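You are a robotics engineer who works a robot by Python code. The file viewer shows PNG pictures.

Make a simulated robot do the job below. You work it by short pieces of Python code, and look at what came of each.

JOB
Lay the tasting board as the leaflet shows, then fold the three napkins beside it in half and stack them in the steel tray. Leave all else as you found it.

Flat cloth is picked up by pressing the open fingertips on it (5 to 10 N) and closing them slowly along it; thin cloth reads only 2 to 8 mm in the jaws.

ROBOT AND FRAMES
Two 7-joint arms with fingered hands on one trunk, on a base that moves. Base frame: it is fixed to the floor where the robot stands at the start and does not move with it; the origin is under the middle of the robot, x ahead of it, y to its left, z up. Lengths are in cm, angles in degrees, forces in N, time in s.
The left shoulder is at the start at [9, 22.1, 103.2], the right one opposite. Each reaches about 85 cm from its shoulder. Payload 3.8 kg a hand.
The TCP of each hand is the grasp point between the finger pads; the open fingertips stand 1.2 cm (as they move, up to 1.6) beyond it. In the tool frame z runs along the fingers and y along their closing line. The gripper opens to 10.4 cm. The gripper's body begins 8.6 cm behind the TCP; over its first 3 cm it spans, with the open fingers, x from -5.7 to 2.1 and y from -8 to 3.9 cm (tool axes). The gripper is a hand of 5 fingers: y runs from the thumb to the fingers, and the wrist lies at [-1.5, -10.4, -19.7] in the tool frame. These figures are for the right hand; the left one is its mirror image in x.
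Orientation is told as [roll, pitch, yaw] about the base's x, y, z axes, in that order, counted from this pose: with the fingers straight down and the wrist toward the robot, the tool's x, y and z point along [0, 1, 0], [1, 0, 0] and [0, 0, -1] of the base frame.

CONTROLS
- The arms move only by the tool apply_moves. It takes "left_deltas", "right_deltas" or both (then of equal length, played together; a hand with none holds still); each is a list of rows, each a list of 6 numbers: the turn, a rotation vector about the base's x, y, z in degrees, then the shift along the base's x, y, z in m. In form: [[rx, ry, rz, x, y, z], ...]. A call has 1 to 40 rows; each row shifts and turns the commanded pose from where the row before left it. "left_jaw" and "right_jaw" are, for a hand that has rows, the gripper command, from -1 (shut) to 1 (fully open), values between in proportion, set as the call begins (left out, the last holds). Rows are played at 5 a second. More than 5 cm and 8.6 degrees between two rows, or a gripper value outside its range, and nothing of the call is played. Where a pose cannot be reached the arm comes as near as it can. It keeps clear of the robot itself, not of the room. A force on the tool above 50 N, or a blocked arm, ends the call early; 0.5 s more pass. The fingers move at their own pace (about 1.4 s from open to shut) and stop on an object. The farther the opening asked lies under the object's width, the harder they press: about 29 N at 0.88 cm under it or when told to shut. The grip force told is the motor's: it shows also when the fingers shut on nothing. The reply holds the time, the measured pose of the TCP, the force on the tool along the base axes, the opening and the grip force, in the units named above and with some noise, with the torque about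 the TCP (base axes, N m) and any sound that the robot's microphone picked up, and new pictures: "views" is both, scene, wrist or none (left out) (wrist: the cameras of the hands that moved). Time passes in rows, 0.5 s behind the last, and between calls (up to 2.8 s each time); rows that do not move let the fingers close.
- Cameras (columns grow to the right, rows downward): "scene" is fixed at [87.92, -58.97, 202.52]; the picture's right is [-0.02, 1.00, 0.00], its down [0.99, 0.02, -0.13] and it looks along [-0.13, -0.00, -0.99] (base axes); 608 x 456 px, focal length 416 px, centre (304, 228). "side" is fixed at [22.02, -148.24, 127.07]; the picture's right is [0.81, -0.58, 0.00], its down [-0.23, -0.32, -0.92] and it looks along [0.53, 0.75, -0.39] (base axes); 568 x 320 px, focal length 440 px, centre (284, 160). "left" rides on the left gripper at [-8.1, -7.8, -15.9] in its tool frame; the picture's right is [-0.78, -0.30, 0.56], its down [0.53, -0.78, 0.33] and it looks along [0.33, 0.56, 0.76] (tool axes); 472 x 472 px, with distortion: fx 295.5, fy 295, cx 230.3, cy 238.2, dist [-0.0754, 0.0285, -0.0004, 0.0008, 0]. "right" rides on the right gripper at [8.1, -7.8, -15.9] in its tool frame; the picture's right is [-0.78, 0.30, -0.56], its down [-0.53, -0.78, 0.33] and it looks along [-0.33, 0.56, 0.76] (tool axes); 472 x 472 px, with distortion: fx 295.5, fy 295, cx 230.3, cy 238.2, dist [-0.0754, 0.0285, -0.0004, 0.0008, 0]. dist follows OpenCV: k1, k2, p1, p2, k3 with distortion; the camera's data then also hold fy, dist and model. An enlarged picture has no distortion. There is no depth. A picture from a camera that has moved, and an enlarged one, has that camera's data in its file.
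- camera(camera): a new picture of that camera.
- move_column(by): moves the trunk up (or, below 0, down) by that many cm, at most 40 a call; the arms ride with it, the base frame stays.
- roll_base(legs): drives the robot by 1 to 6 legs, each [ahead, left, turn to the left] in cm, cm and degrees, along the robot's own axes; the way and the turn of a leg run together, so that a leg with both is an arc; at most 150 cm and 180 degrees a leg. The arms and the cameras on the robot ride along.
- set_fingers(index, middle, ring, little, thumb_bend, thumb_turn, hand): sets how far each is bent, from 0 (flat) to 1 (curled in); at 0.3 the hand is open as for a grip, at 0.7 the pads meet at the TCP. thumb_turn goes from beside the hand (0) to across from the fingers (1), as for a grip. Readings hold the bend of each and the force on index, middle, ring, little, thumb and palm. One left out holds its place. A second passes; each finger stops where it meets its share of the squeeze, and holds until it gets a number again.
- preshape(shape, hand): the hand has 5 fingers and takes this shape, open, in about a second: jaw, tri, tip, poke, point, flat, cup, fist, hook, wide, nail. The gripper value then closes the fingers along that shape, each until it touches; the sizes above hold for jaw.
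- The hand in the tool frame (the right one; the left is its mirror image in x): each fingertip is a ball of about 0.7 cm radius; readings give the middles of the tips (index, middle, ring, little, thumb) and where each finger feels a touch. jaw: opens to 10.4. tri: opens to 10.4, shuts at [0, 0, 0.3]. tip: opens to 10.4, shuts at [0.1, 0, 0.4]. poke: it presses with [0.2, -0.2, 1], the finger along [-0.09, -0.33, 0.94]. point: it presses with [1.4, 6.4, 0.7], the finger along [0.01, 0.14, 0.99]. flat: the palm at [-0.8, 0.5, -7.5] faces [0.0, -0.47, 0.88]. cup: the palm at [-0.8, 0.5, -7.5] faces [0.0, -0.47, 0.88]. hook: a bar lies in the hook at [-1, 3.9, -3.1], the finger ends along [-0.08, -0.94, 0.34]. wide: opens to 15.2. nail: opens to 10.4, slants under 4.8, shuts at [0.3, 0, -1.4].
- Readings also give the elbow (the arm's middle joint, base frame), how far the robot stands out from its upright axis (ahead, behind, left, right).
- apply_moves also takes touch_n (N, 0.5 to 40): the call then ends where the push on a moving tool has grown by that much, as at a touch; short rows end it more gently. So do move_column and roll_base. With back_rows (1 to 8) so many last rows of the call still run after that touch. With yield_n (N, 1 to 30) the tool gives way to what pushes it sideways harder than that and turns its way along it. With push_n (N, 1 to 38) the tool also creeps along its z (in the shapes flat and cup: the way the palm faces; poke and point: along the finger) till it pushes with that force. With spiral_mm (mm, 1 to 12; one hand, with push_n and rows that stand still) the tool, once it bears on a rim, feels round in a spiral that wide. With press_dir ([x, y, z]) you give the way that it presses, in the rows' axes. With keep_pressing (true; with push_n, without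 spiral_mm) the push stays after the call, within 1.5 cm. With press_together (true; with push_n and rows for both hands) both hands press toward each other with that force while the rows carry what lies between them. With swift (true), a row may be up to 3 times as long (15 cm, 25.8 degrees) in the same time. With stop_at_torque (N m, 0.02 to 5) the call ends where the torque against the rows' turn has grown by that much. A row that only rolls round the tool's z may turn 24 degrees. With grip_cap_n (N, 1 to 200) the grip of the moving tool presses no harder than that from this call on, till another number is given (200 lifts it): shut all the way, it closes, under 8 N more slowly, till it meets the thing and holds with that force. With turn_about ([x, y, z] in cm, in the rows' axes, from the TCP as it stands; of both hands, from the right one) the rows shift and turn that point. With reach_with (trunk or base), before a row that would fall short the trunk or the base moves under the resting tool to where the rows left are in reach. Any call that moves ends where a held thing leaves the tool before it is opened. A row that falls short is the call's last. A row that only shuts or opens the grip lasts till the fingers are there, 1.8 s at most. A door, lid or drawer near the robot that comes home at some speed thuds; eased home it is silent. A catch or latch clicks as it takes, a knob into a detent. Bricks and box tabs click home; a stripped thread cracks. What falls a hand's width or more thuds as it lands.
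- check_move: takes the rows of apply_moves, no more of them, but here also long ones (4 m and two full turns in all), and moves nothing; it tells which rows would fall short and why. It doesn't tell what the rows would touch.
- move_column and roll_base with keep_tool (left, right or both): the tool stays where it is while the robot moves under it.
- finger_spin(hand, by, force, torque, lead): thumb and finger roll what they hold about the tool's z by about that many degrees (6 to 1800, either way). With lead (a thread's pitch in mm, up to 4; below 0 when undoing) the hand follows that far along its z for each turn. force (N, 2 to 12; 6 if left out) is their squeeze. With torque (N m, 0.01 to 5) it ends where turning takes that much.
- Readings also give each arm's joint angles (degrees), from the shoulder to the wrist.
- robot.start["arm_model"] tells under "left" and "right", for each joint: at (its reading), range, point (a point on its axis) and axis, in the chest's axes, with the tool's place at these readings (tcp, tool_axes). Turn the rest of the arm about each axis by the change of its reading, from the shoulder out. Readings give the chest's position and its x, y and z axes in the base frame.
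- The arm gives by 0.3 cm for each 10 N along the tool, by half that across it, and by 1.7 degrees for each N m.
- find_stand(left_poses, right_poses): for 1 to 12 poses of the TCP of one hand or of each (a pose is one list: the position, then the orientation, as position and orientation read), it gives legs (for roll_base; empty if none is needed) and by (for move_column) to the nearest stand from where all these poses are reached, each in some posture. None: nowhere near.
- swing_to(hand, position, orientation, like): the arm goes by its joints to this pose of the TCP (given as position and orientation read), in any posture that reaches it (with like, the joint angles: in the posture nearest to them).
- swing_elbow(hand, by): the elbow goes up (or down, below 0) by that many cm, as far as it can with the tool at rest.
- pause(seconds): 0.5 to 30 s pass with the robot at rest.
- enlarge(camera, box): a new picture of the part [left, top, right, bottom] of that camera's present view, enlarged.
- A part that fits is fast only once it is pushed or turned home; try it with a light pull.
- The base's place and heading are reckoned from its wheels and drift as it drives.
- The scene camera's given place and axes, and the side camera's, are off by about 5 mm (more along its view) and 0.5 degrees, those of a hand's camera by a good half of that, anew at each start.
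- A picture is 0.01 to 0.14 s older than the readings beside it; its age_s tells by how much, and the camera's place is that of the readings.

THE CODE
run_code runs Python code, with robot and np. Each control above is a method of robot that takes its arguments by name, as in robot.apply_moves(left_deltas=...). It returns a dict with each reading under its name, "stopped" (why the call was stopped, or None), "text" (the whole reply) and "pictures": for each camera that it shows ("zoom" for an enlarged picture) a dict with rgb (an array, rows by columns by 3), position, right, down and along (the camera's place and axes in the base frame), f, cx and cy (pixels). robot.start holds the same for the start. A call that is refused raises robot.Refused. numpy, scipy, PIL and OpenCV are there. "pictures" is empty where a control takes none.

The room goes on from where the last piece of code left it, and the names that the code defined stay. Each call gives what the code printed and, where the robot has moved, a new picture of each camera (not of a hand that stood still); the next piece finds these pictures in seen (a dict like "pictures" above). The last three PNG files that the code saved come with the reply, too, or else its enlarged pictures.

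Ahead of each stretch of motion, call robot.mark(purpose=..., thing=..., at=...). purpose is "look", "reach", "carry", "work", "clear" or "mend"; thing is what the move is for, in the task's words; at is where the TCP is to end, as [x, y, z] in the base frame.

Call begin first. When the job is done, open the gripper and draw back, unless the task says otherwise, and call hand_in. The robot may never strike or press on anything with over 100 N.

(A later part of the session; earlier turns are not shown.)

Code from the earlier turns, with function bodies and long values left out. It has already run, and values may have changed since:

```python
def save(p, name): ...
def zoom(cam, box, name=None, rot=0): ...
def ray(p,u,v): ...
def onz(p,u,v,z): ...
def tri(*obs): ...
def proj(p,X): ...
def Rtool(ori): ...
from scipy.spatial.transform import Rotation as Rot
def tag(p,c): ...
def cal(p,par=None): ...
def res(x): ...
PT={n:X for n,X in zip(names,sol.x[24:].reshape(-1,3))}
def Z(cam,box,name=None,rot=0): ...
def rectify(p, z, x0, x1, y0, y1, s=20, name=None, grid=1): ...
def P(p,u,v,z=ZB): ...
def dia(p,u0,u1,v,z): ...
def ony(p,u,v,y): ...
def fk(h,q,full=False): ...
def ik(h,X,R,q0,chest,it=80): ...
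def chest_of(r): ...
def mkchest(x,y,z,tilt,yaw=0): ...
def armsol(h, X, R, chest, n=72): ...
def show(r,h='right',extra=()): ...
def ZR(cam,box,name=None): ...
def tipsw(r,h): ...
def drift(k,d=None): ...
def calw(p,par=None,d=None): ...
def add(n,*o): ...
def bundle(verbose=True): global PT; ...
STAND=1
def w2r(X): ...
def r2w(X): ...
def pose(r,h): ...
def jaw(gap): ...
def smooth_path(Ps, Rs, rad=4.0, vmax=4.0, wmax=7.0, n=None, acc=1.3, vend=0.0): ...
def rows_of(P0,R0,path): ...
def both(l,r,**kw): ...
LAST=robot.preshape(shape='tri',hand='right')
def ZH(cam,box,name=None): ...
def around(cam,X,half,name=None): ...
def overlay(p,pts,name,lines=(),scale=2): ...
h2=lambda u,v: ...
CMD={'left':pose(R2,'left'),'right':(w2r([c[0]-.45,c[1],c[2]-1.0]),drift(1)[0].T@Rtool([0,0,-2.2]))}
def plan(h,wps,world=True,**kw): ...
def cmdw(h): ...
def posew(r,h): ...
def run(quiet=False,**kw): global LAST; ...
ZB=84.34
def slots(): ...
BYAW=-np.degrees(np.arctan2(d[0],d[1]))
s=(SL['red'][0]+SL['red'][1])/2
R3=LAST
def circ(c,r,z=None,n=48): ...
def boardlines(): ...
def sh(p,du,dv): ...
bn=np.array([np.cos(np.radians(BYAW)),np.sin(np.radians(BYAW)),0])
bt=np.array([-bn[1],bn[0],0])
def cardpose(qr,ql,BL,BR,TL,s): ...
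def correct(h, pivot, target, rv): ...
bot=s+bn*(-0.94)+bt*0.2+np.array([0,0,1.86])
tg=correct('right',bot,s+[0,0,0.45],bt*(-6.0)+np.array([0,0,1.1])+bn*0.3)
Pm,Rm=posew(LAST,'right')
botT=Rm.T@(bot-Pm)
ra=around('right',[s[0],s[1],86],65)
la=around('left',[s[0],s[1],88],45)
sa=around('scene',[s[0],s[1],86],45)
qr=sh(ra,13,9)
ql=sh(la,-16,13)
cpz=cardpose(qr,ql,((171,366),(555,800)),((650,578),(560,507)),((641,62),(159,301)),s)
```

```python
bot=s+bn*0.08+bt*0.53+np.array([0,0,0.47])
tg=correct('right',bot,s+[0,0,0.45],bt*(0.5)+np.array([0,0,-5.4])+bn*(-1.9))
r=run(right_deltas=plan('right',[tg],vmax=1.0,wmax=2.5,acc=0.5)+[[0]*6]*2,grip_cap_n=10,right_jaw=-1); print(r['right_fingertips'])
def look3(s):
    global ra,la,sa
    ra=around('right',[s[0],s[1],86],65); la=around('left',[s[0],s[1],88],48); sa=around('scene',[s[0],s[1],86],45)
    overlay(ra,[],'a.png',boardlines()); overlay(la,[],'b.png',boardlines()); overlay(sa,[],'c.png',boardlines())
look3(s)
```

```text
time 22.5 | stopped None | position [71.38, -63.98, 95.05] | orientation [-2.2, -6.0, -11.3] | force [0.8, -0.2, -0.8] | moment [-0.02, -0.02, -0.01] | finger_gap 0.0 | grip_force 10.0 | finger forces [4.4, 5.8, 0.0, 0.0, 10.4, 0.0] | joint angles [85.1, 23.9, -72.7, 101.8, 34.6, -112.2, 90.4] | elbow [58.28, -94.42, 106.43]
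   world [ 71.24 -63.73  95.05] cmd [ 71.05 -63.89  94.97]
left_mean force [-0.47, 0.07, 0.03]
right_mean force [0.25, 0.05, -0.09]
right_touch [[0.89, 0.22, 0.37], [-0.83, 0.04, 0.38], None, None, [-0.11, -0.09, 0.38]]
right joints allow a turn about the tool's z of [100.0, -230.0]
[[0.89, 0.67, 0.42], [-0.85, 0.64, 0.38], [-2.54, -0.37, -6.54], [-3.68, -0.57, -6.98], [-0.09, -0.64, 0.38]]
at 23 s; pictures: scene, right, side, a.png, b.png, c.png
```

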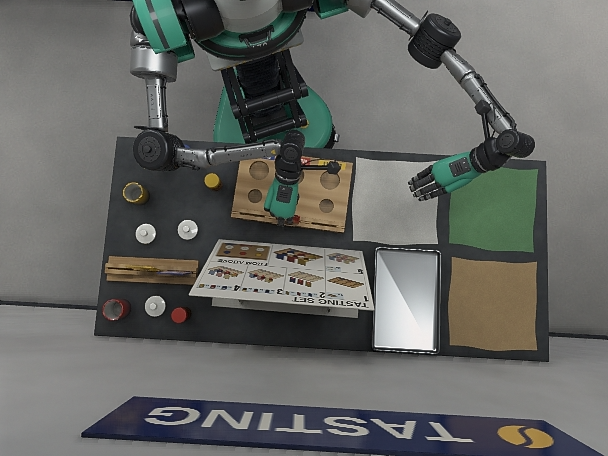

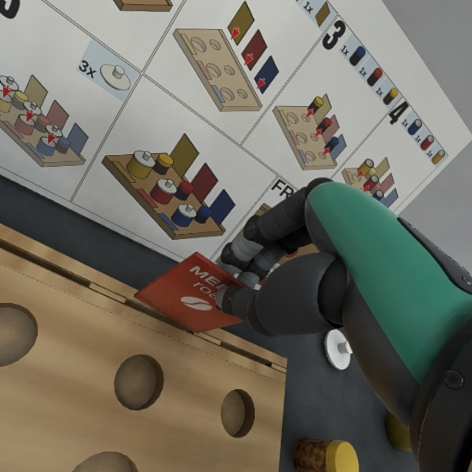

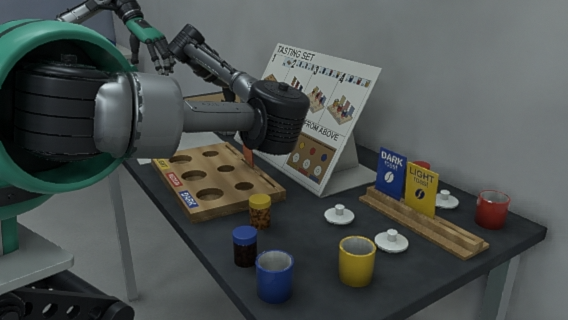

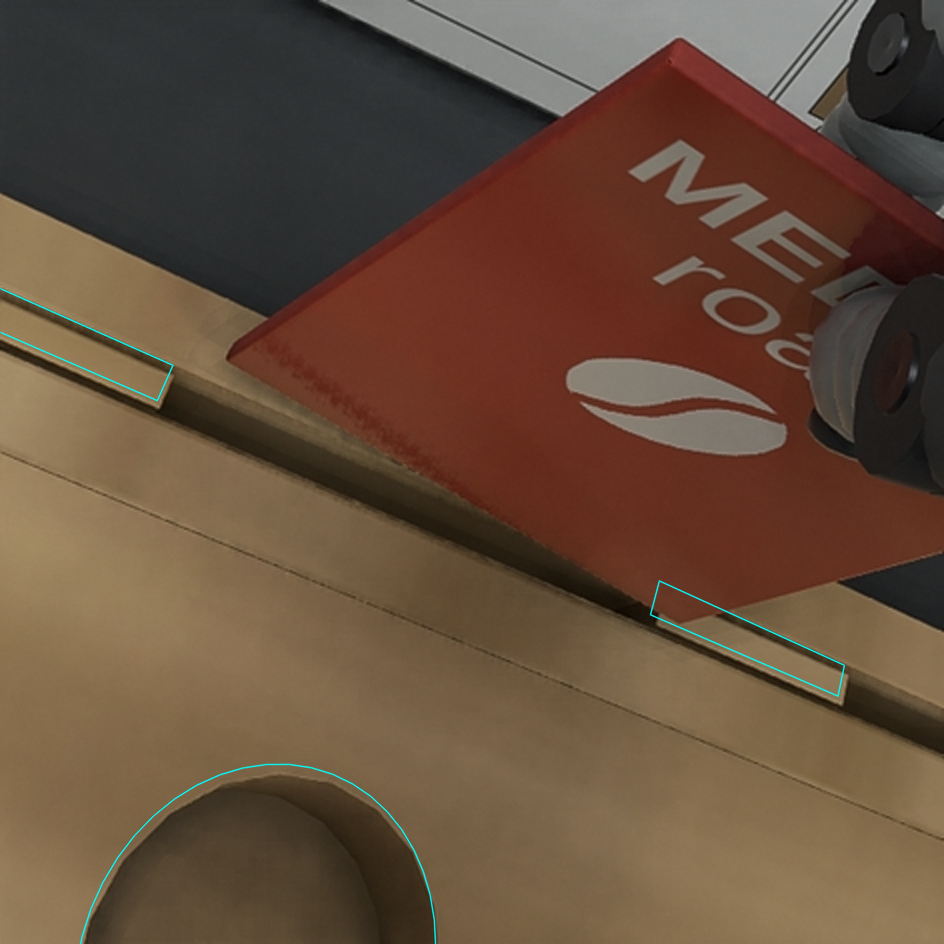

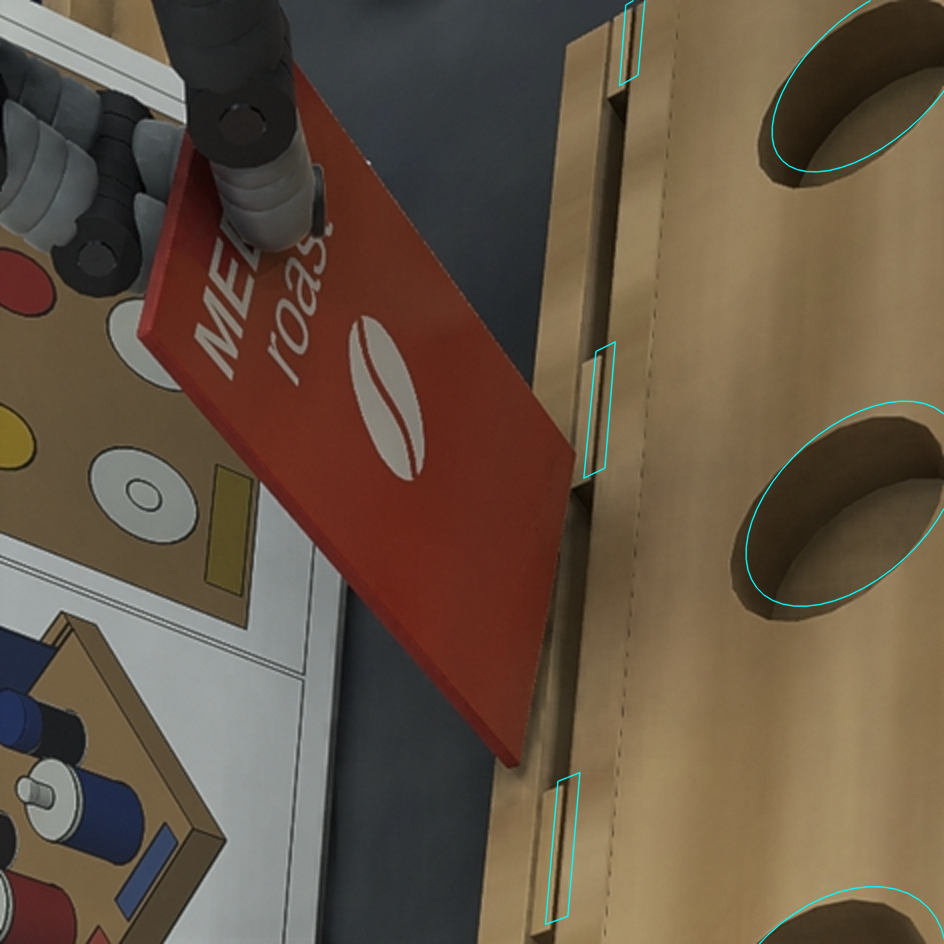

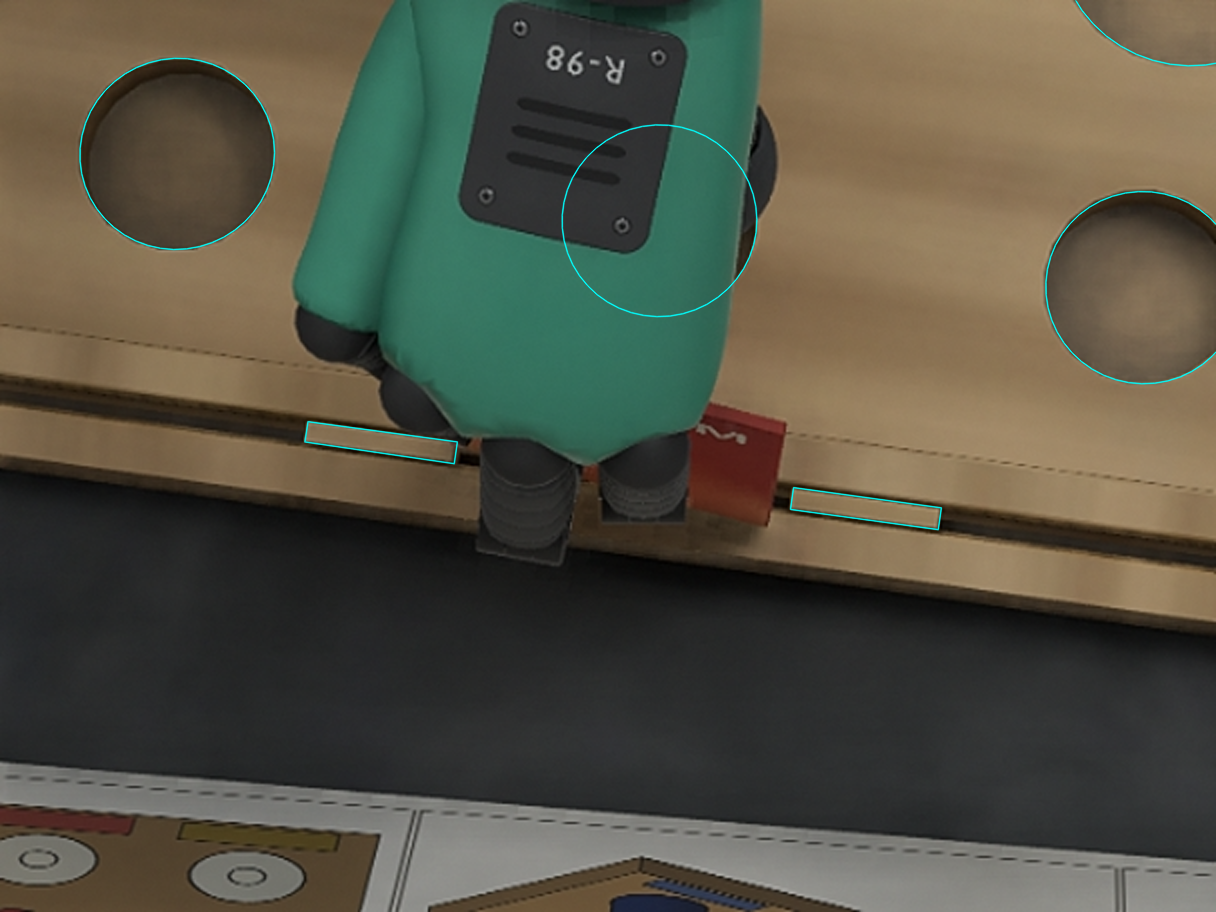

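```python
qr=sh(ra,3,9); ql=sh(la,-15,13)
cpz=cardpose(qr,ql,((226,358),(519,764)),((674,625),(576,454)),((671,60),(151,334)),s)
for n,uv in [('BL',(768,526)),('TL',(786,435))]:
    X=onz(calw(sa),*h2(*uv),cpz[n][2]); print(n,'scene',np.array([(X-s)@bn-0.15,(X-s)@bt]))
LAST=robot.pause(seconds=0.6); show(LAST); print(LAST['right_fingertips'])
look3(s)
```

```text
BL [ 72.07 -60.62  84.87] [0.01, 0.01] in slot axes [0.6  3.27 0.53]
BR [ 70.44 -67.32  85.07] [0.01, 0.01] in slot axes [-0.23 -3.57  0.73]
TL [ 71.89 -60.42  95.6 ] [0.02, 0.02] in slot axes [ 0.4   3.45 11.26]
w 6.8931184745956005 h 10.732089444788757
BL scene [0.57 3.24]
TL scene [0.17 3.64]
time 23.1 | stopped None | position [71.38, -63.98, 95.05] | orientation [-2.2, -6.0, -11.3] | force [-0.5, -0.3, -0.7] | moment [-0.03, 0.0, -0.02] | finger_gap 0.0 | grip_force 10.5 | finger forces [4.2, 5.9, 0.1, 0.1, 10.1, 0.0] | joint angles [85.1, 23.9, -72.7, 101.9, 34.6, -112.2, 90.4] | elbow [58.28, -94.42, 106.43]
[[0.89, 0.67, 0.42], [-0.85, 0.64, 0.38], [-2.54, -0.37, -6.54], [-3.68, -0.57, -6.98], [-0.09, -0.64, 0.38]]
at 23 s; pictures: scene, side, a.png, b.png, c.png
```

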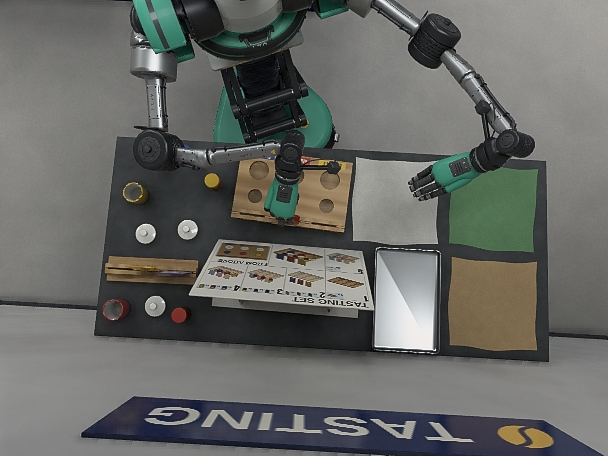

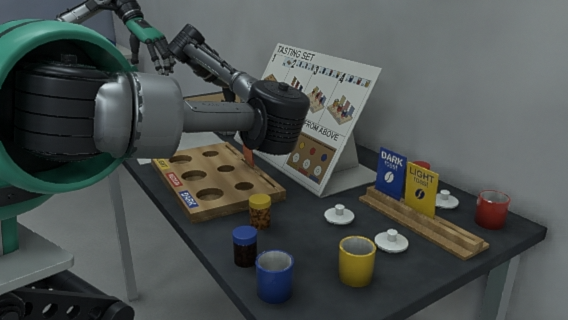

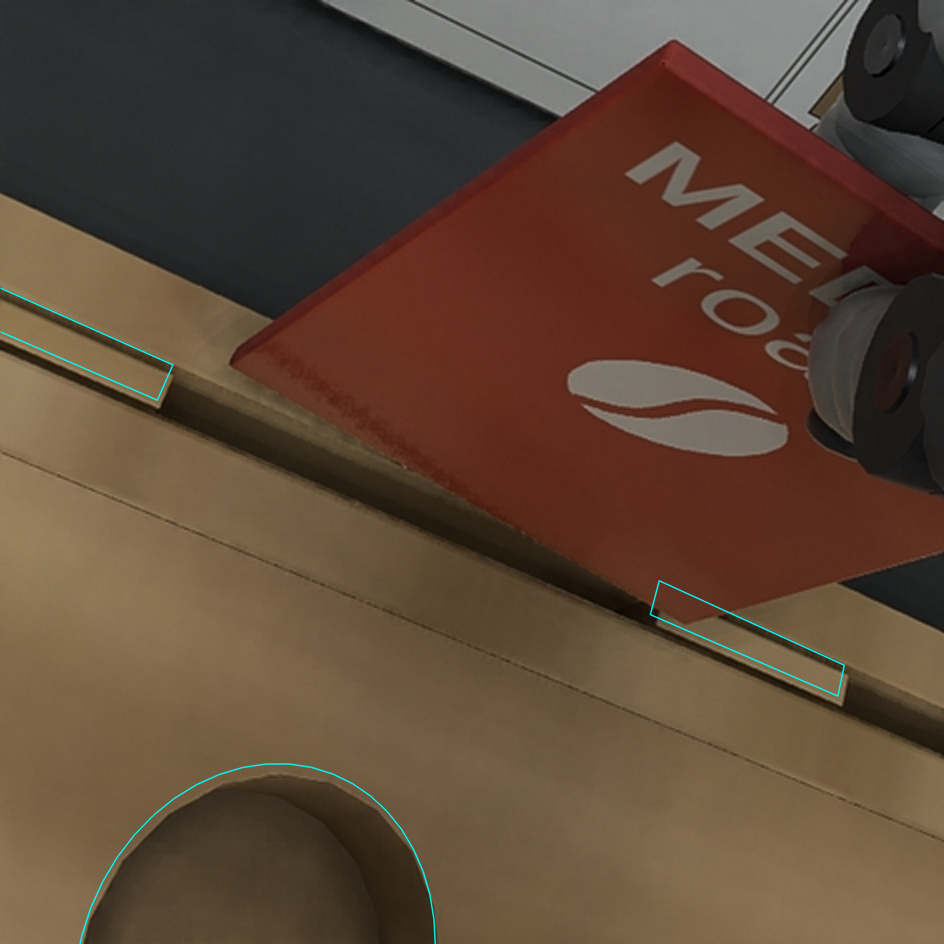

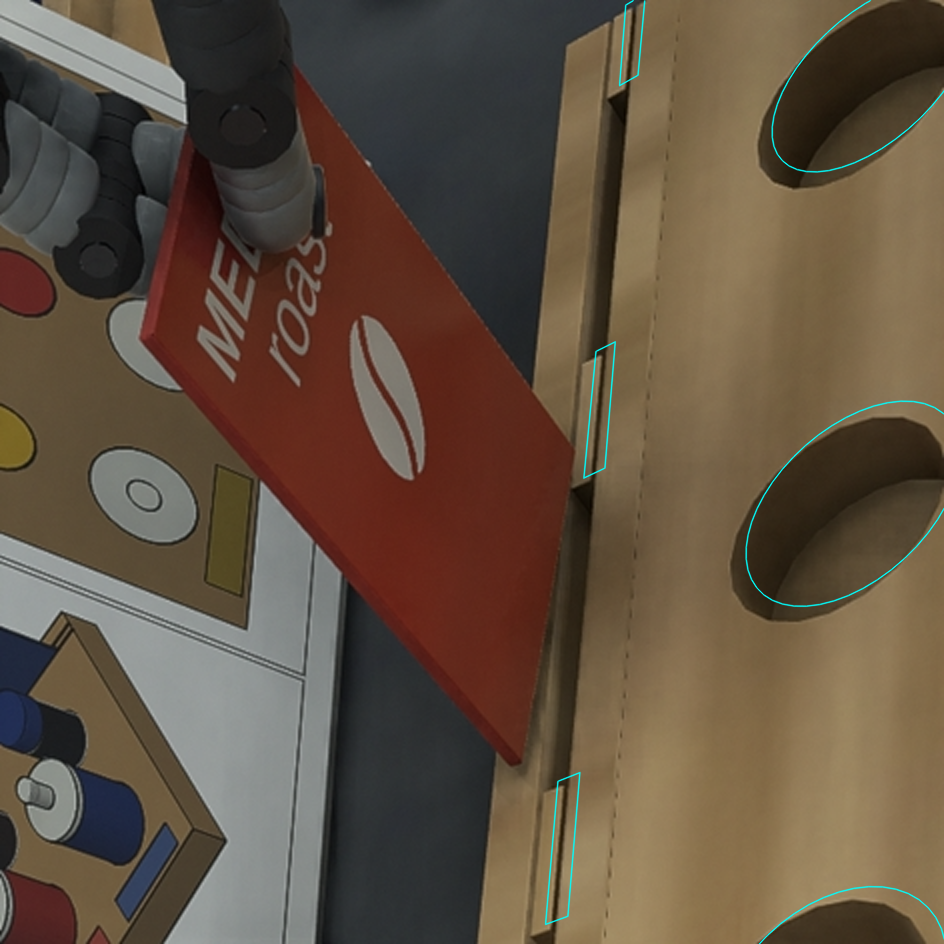

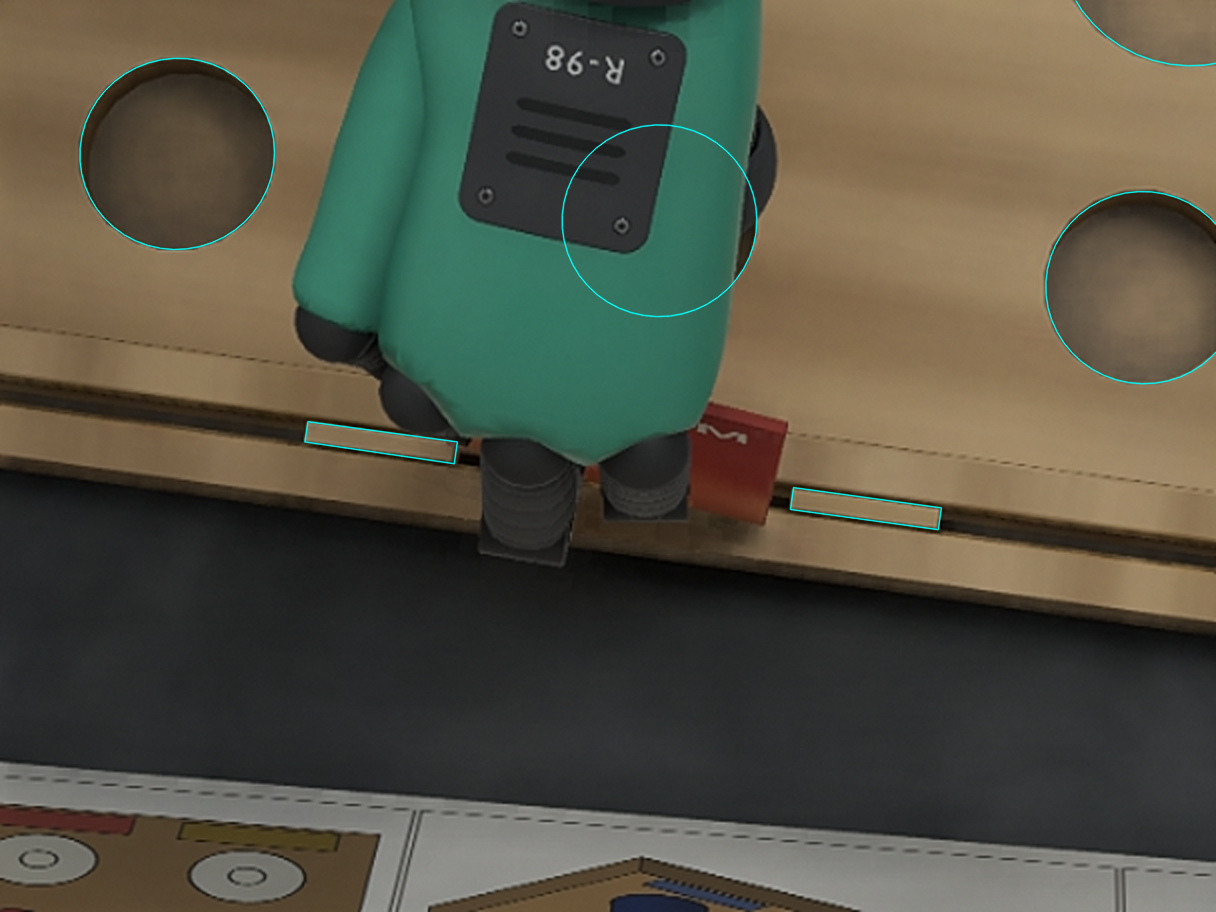

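```python
bot=s+bn*0.17+bt*(-0.21)+np.array([0,0,0.63])
tg=correct('right',bot,s+[0,-0.13,0.3],bt*(1.4)+np.array([0,0,6.1])+bn*(1.8))
r=run(right_deltas=plan('right',[tg],vmax=1.0,wmax=2.5,acc=0.5)); print(r['right_fingertips'])
look3(s)
```

```text
time 24.5 | stopped None | position [71.55, -64.24, 94.63] | orientation [-0.7, -4.4, -5.6] | force [1.5, -0.1, 0.2] | moment [0.04, 0.0, 0.03] | finger_gap 0.0 | grip_force 11.2 | finger forces [4.1, 5.9, 0.0, 0.0, 10.1, 0.0] | joint angles [83.8, 27.4, -71.3, 104.5, 35.9, -106.8, 86.2] | elbow [58.11, -96.36, 106.26]
   world [ 71.41 -63.99  94.63] cmd [ 71.28 -63.98  94.73]
right_touch [[0.8, 0.19, 0.38], [-0.91, 0.06, 0.48], None, None, [-0.04, -0.07, 0.42]]
right joints allow a turn about the tool's z of [100.0, -230.0]
[[0.89, 0.67, 0.42], [-0.85, 0.64, 0.38], [-2.54, -0.37, -6.54], [-3.68, -0.57, -6.98], [-0.09, -0.64, 0.38]]
at 25 s; pictures: scene, right, side, a.png, b.png, c.png
```

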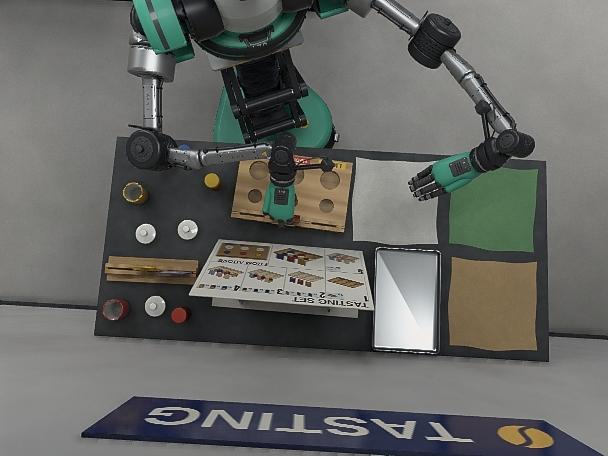

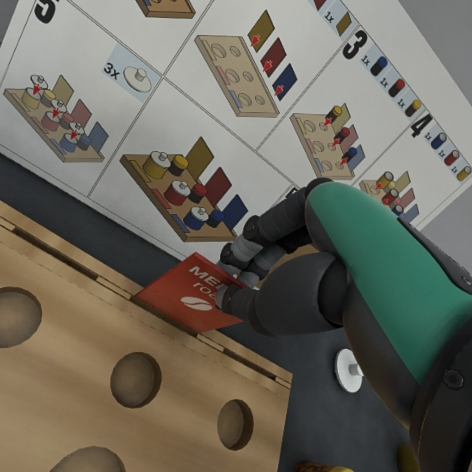

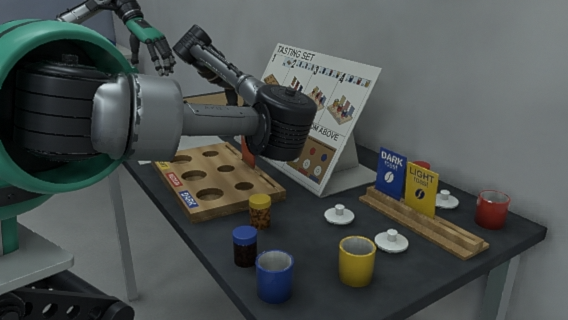

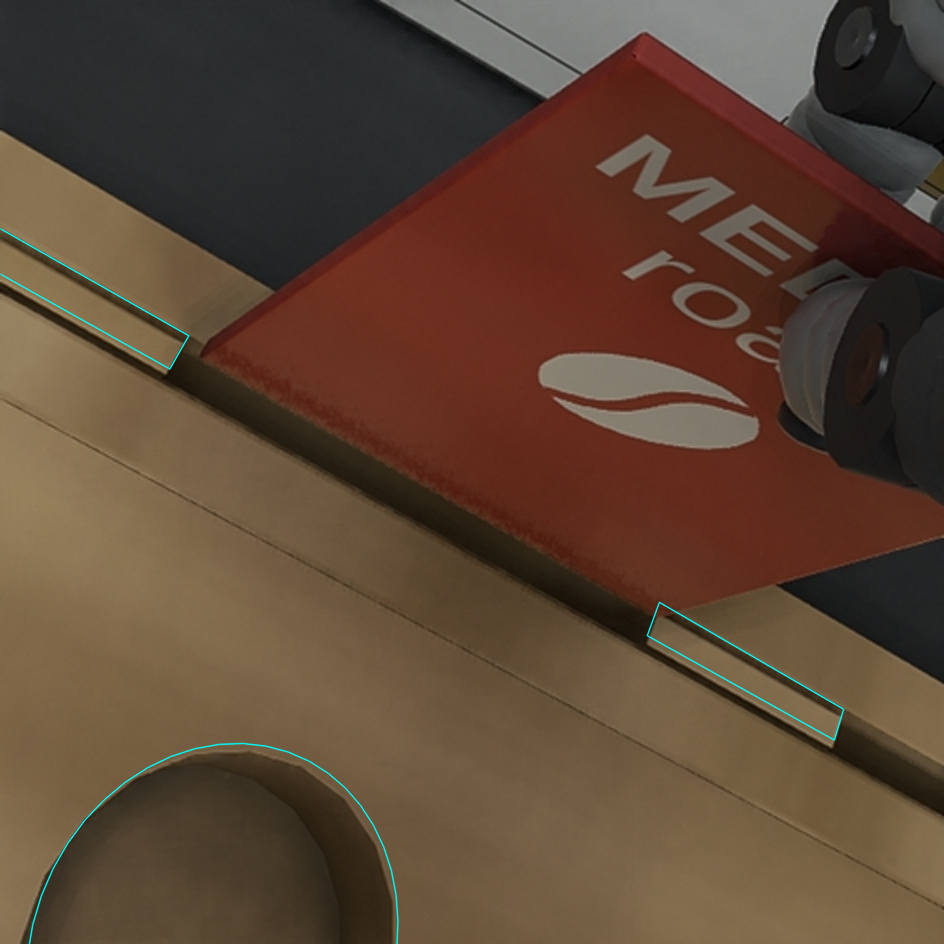

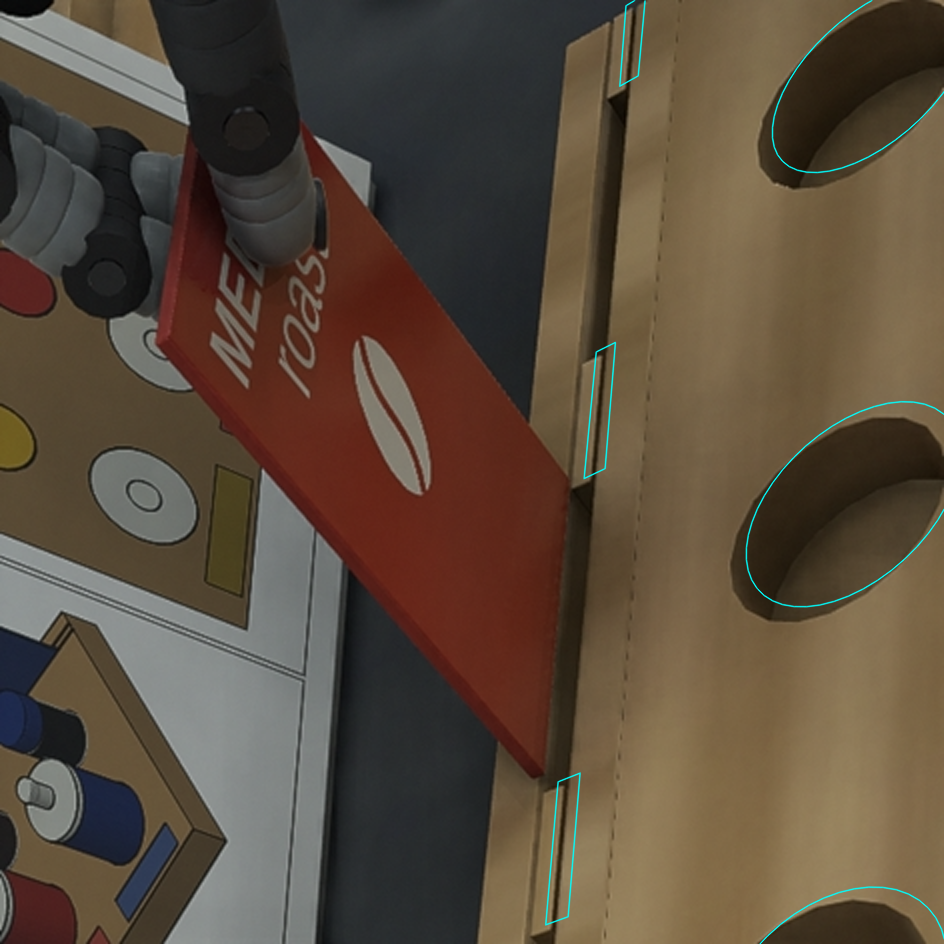

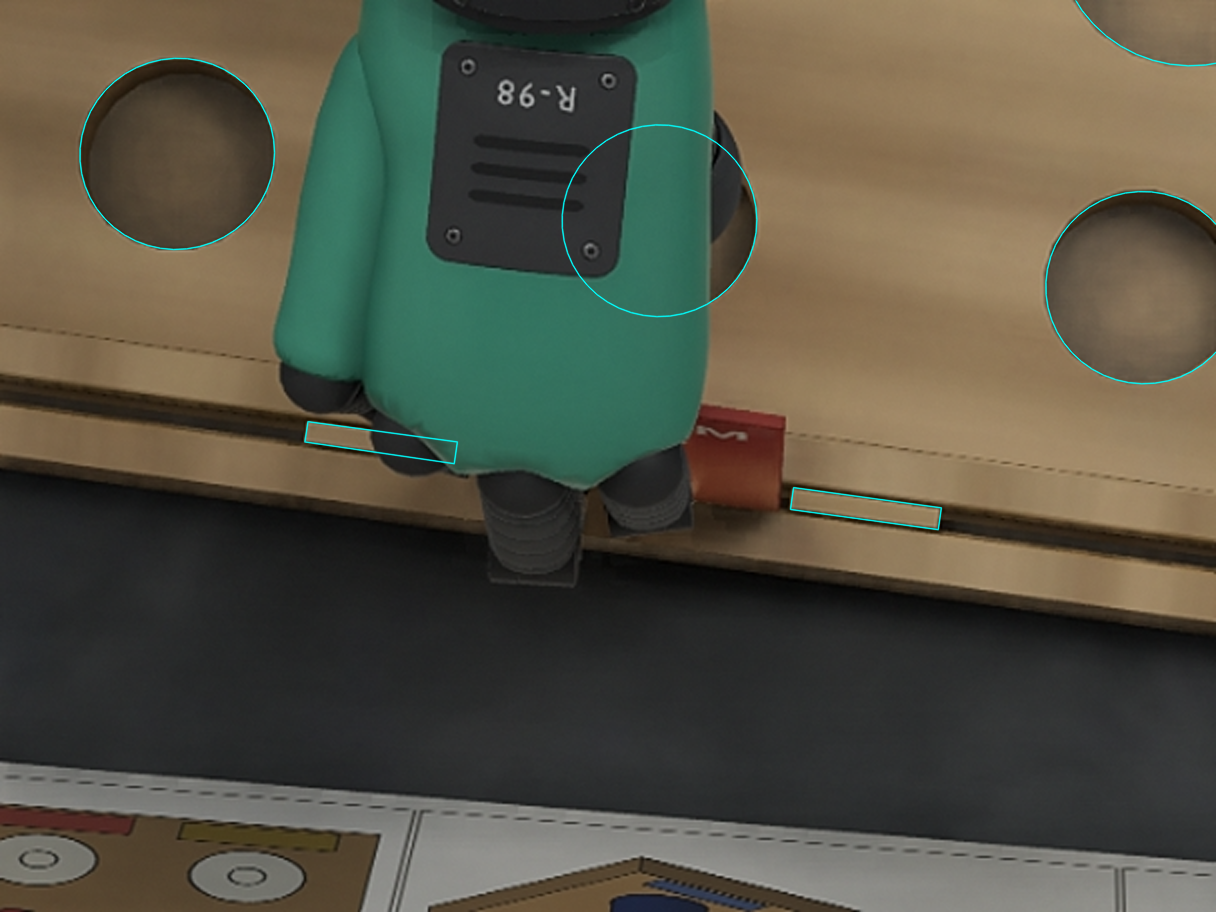

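```python
qr=sh(ra,-2,7); ql=sh(la,-15,13)
cpz=cardpose(qr,ql,((201,355),(543,774)),((660,613),(569,484)),((636,54),(170,339)),s)
for n,uv in [('BL',(780,510)),('TL',(786,430))]:
    X=onz(calw(sa),*h2(*uv),cpz[n][2]); print(n,'scene',np.array([(X-s)@bn-0.15,(X-s)@bt]))
```

```text
BL [ 71.71 -60.39  84.61] [0.01, 0.01] in slot axes [0.22 3.45 0.27]
BR [ 70.97 -67.45  84.48] [0.01, 0.01] in slot axes [ 0.32 -3.64  0.14]
TL [ 71.67 -60.36  95.4 ] [0.03, 0.03] in slot axes [ 0.18  3.48 11.06]
w 7.095413349467565 h 10.791660369187666
BL scene [0.16 3.44]
TL scene [0.05 3.62]
at 25 s; pictures: none, as the robot has not moved
```

```python
def rel(h,steps):
    # steps: world shifts in cm (optionally with rotvec first)
    Rd=drift(STAND)[0].T; out=[]
    for w in steps:
        w=np.array(w,float)
        if len(w)==3: w=np.concatenate([np.zeros(3),w])
        out.append([float(a) for a in list(Rd@w[:3])+list(Rd@w[3:]/100)])
    return out
dz=np.array([0,0,-1.])
robot.mark(purpose='carry',thing='the red MEDIUM card',at=[s[0],s[1],92.8])
d=-0.22*bn+0.09*bt
r=run(right_deltas=rel('right',[d,dz*.1,dz*.2,dz*.25,dz*.3,dz*.3,dz*.3,dz*.3,dz*.2]),touch_n=3)
look3(s)
```

```text
time 26.8 | stopped None | position [71.28, -64.15, 92.87] | orientation [-0.7, -4.5, -5.6] | force [0.7, 0.0, 1.9] | moment [0.03, 0.02, -0.04] | finger_gap 0.0 | grip_force 10.2 | finger forces [4.9, 5.7, 0.0, 0.1, 10.6, 0.0] | joint angles [83.2, 27.8, -73.4, 104.9, 35.3, -105.3, 88.0] | elbow [58.12, -96.63, 105.45]
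   world [ 71.14 -63.9   92.87] cmd [ 71.08 -63.86  92.78]
right_touch [[0.88, 0.18, 0.31], [-0.87, 0.01, 0.45], None, None, [-0.06, -0.19, 0.4]]
right joints allow a turn about the tool's z of [100.0, -230.0]
at 27 s; pictures: scene, right, side, a.png, b.png, c.png
```

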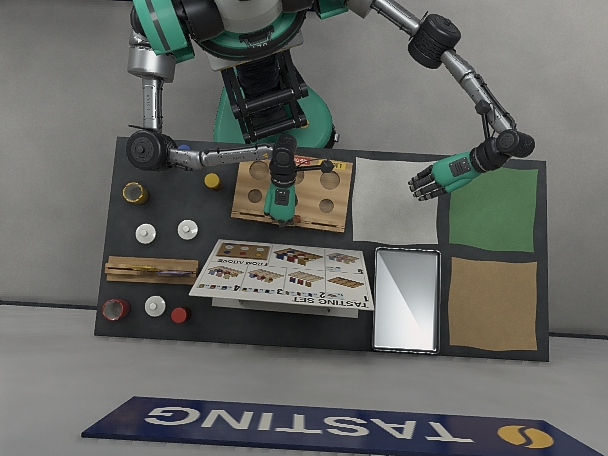

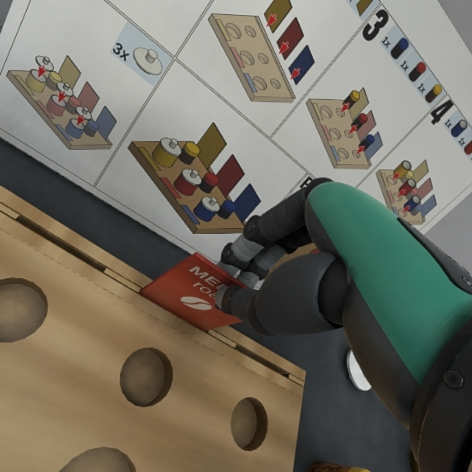

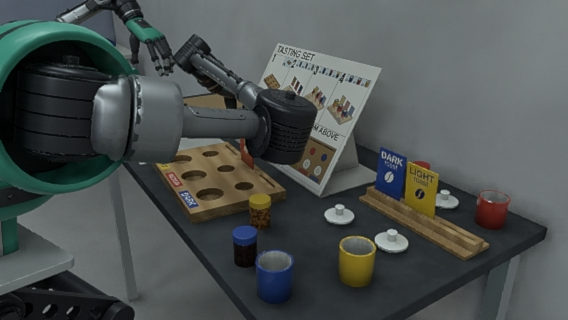

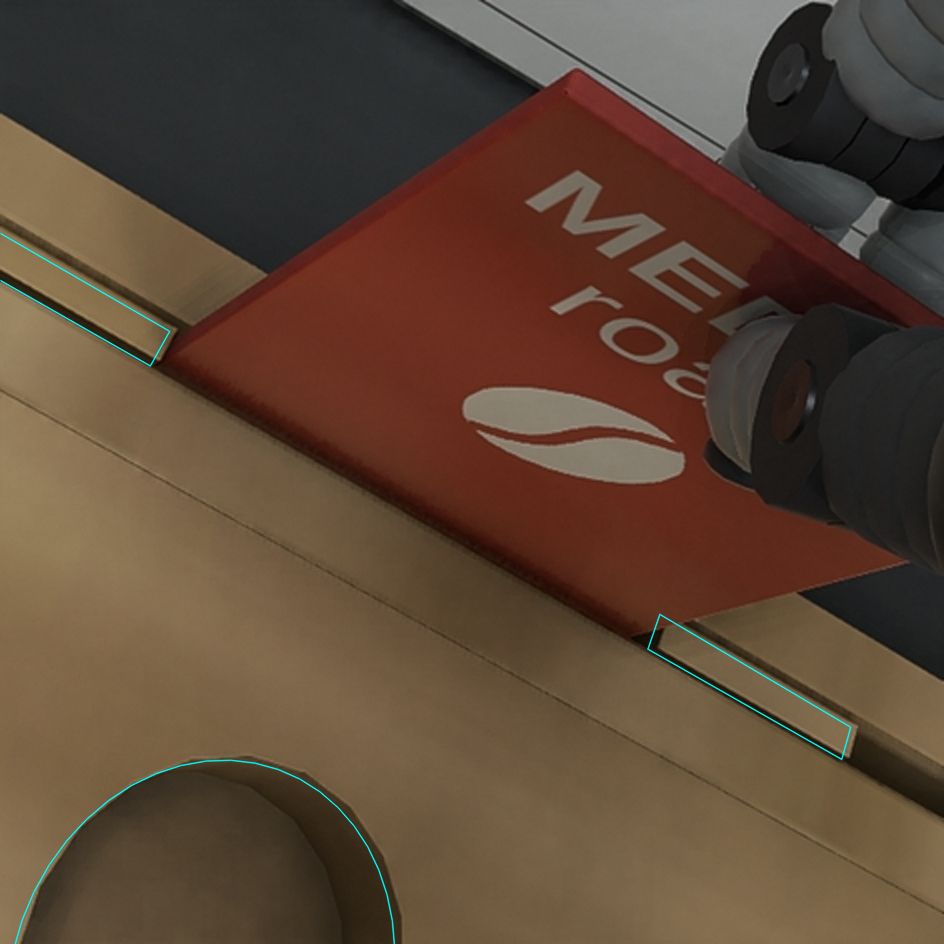

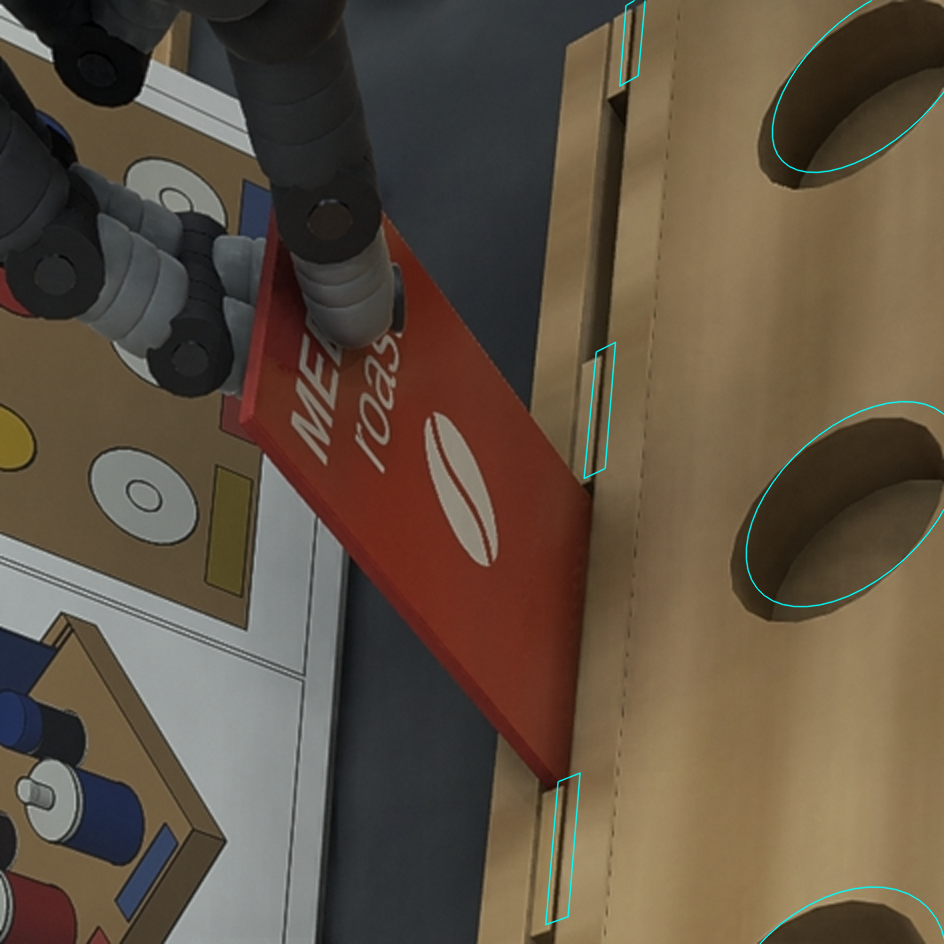

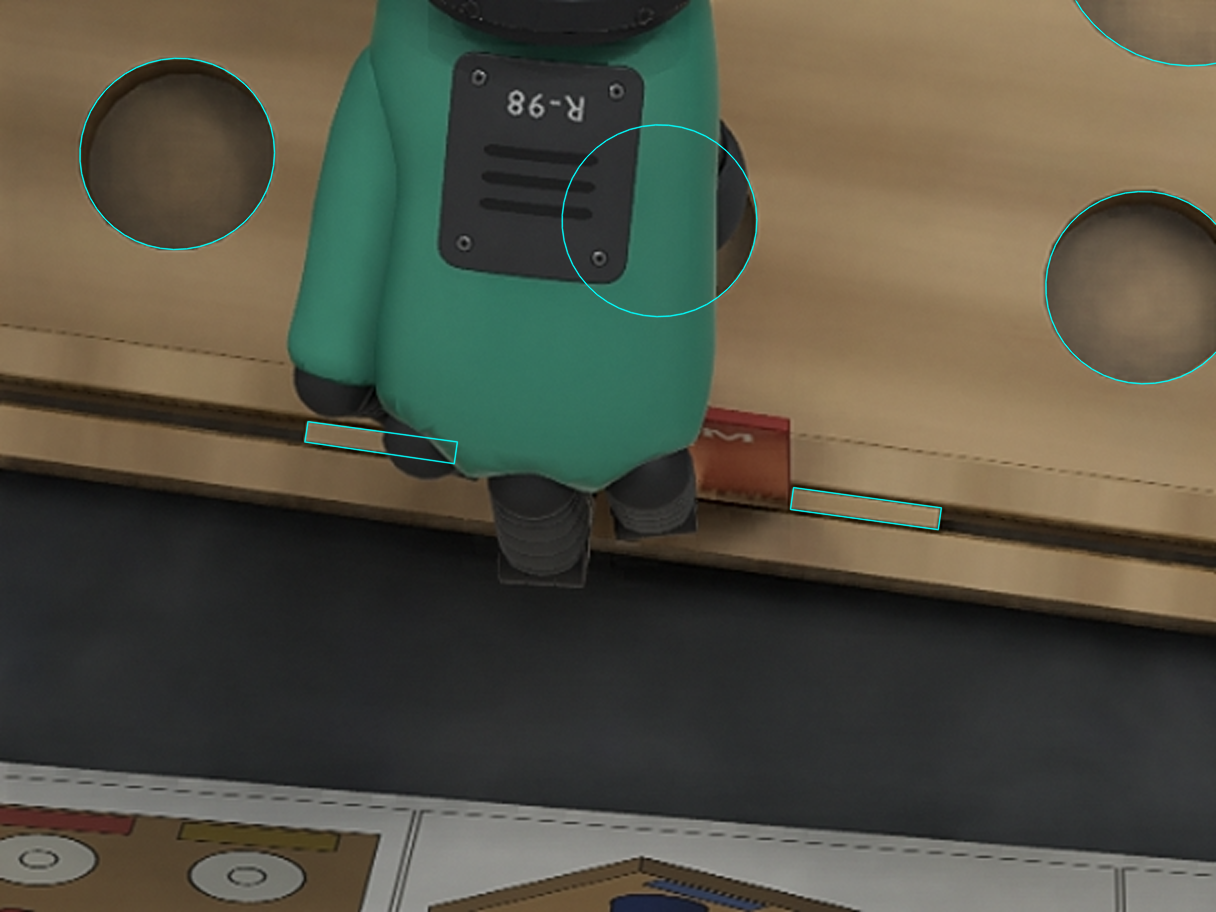

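```python
r=run(right_deltas=rel('right',[dz*.15,dz*.15,dz*.1]),touch_n=3)
```

```text
time 28.0 | stopped stopped in row 3 (right hand): the force on the tool changed by as much as was asked; the commanded pose now lies on the row's line, as far along as the tool got | position [71.23, -63.94, 92.86] | orientation [-0.7, -4.4, -5.6] | force [-1.2, -1.3, 1.4] | moment [-0.01, 0.01, -0.01] | finger_gap 0.0 | grip_force 10.1 | finger forces [4.9, 5.9, 0.0, 0.0, 10.8, 0.0] | joint angles [83.1, 27.7, -73.4, 104.9, 35.2, -105.4, 88.0] | elbow [57.88, -96.48, 105.58]
   world [ 71.09 -63.69  92.86] cmd [ 71.08 -63.86  92.38]
right_touch [[0.9, 0.22, 0.27], [-0.89, 0.11, 0.46], None, None, [-0.11, -0.23, 0.45]]
right joints allow a turn about the tool's z of [100.0, -230.0]
stopped in row 3 (right hand) the force on the tool changed by as much as was asked; the commanded pose now lies on the row's line, as far along as the tool got
at 28 s; pictures: scene, side
```

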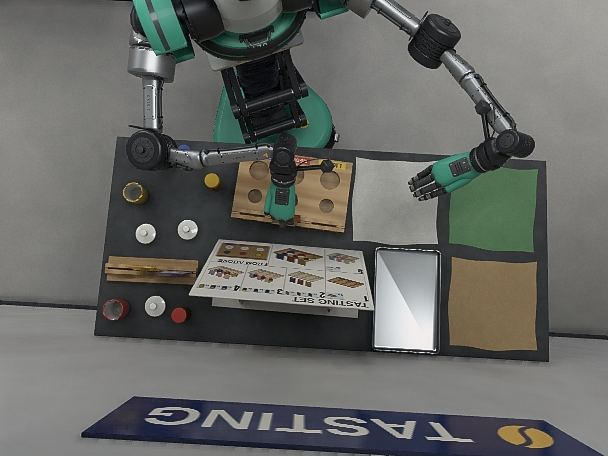

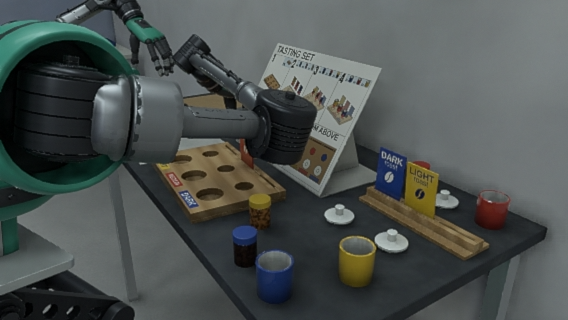

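```python
def run(quiet=False,**kw):
    global LAST
    r=robot.apply_moves(**kw); LAST=r
    for h in('left','right'):
        rows=kw.get(h+'_deltas')
        if rows is None: continue
        P_,R_=CMD[h]; pts=[(P_,R_)]
        for w in rows:
            P_=P_+100*np.array(w[3:]); R_=Rot.from_rotvec(np.radians(w[:3])).as_matrix()@R_; pts.append((P_,R_))
        CMD[h]=(P_,R_); Pm,Rm=pose(r,h)
        if any(k in kw for k in('push_n','yield_n')): CMD[h]=(Pm,Rm if 'yield_n' in kw else R_)
        elif r['stopped']:
            import re
            m=re.search(r'row (\d+)',r['stopped']); i=int(m.group(1)) if m else len(rows)
            a,b=pts[i-1][0],pts[i][0]; L_=np.linalg.norm(b-a)
            CMD[h]=(a+(b-a)*((Pm-a)@(b-a))/L_**2,pts[i][1]) if L_>1e-3 and 'touch_n' in kw else (Pm,Rm)
        if not quiet:
            print(h,'t',r['time'],'world',r2w(Pm),'cmd',r2w(CMD[h][0]),'ori',r[h+'_orientation'],'F',r[h+'_force'],r.get(h+'_mean force',''),'gap',r[h+'_finger_gap'],'grip',r[h+'_grip_force'],r[h+'_finger forces'],'q',r[h+'_joint angles'],'elbow',r[h+'_elbow'])
    if r['stopped']: print('STOP',r['stopped'])
    for k in r:
        if k not in robot.start and not any(a in k for a in('_touch','joints allow','mean force','stopped in')): print(k,r[k])
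    return r
CMD['right']=(w2r([71.08,-63.86,92.86]),drift(1)[0].T@tg[1])
Z0=[[0.]*6]
x,y,_=cmdw('right')[0]
robot.mark(purpose='clear',thing='the red MEDIUM card',at=[x,y,97])
r=run(right_deltas=Z0,right_jaw=jaw(3.0))
c=(PT['yellow card TL']+PT['yellow card TR'])/2
g=[c[0]+0.35,c[1],92.85]
robot.mark(purpose='reach',thing='the yellow LIGHT card',at=g)
rows=plan('right',[[x,y,97.6],[74,-88,98.5],[g[0],g[1],97.8,0,-3,-2.2],g],rad=[1.5,7,2],acc=0.9)
r=run(right_deltas=rows)
if not r['stopped']:
    r=run(right_deltas=Z0,right_jaw=-1,grip_cap_n=10); print(r['right_fingertips'])
d=around('side',[86.5,-102,91],60,'a.png'); d=around('left',[71.3,-63,89],50,'b.png')
```

```text
right t 29.6 world [ 71.11 -63.67  92.82] cmd [ 71.08 -63.86  92.86] ori [-0.7, -4.4, -5.6] F [0.3, -0.1, 0.1] [0.17, -0.01, 0.47] gap 3.08 grip 0.1 [0.1, 0.0, 0.0, 0.1, 0.0, 0.0] q [83.1, 27.6, -73.4, 104.8, 35.2, -105.4, 88.0] elbow [57.88, -96.48, 105.58]
right t 33.7 world [  86.31 -102.52   92.72] cmd [  86.31 -102.57   92.85] ori [-0.3, -3.2, -2.8] F [-0.5, -0.3, -0.3]  gap 3.09 grip 0.2 [0.0, 0.0, 0.0, 0.1, 0.0, 0.2] q [70.7, 81.0, -59.0, 96.2, 60.1, -61.4, 42.1] elbow [45.61, -119.12, 110.36]
right t 35.4 world [  86.35 -102.52   92.67] cmd [  86.31 -102.57   92.85] ori [-0.2, -3.2, -2.9] F [0.0, -0.4, 0.0] [0.0, -0.08, 0.21] gap 0.27 grip 9.9 [2.6, 4.3, 0.0, 0.0, 6.6, 0.0] q [70.6, 81.0, -58.9, 96.2, 60.1, -61.4, 42.1] elbow [45.61, -119.12, 110.36]
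[[0.85, 0.46, 0.28], [-0.79, 0.38, 0.46], [-2.48, -0.75, -5.76], [-3.6, -0.79, -6.38], [0.0, -0.91, 0.22]]
at 35 s; pictures: scene, right, side, a.png, b.png
```

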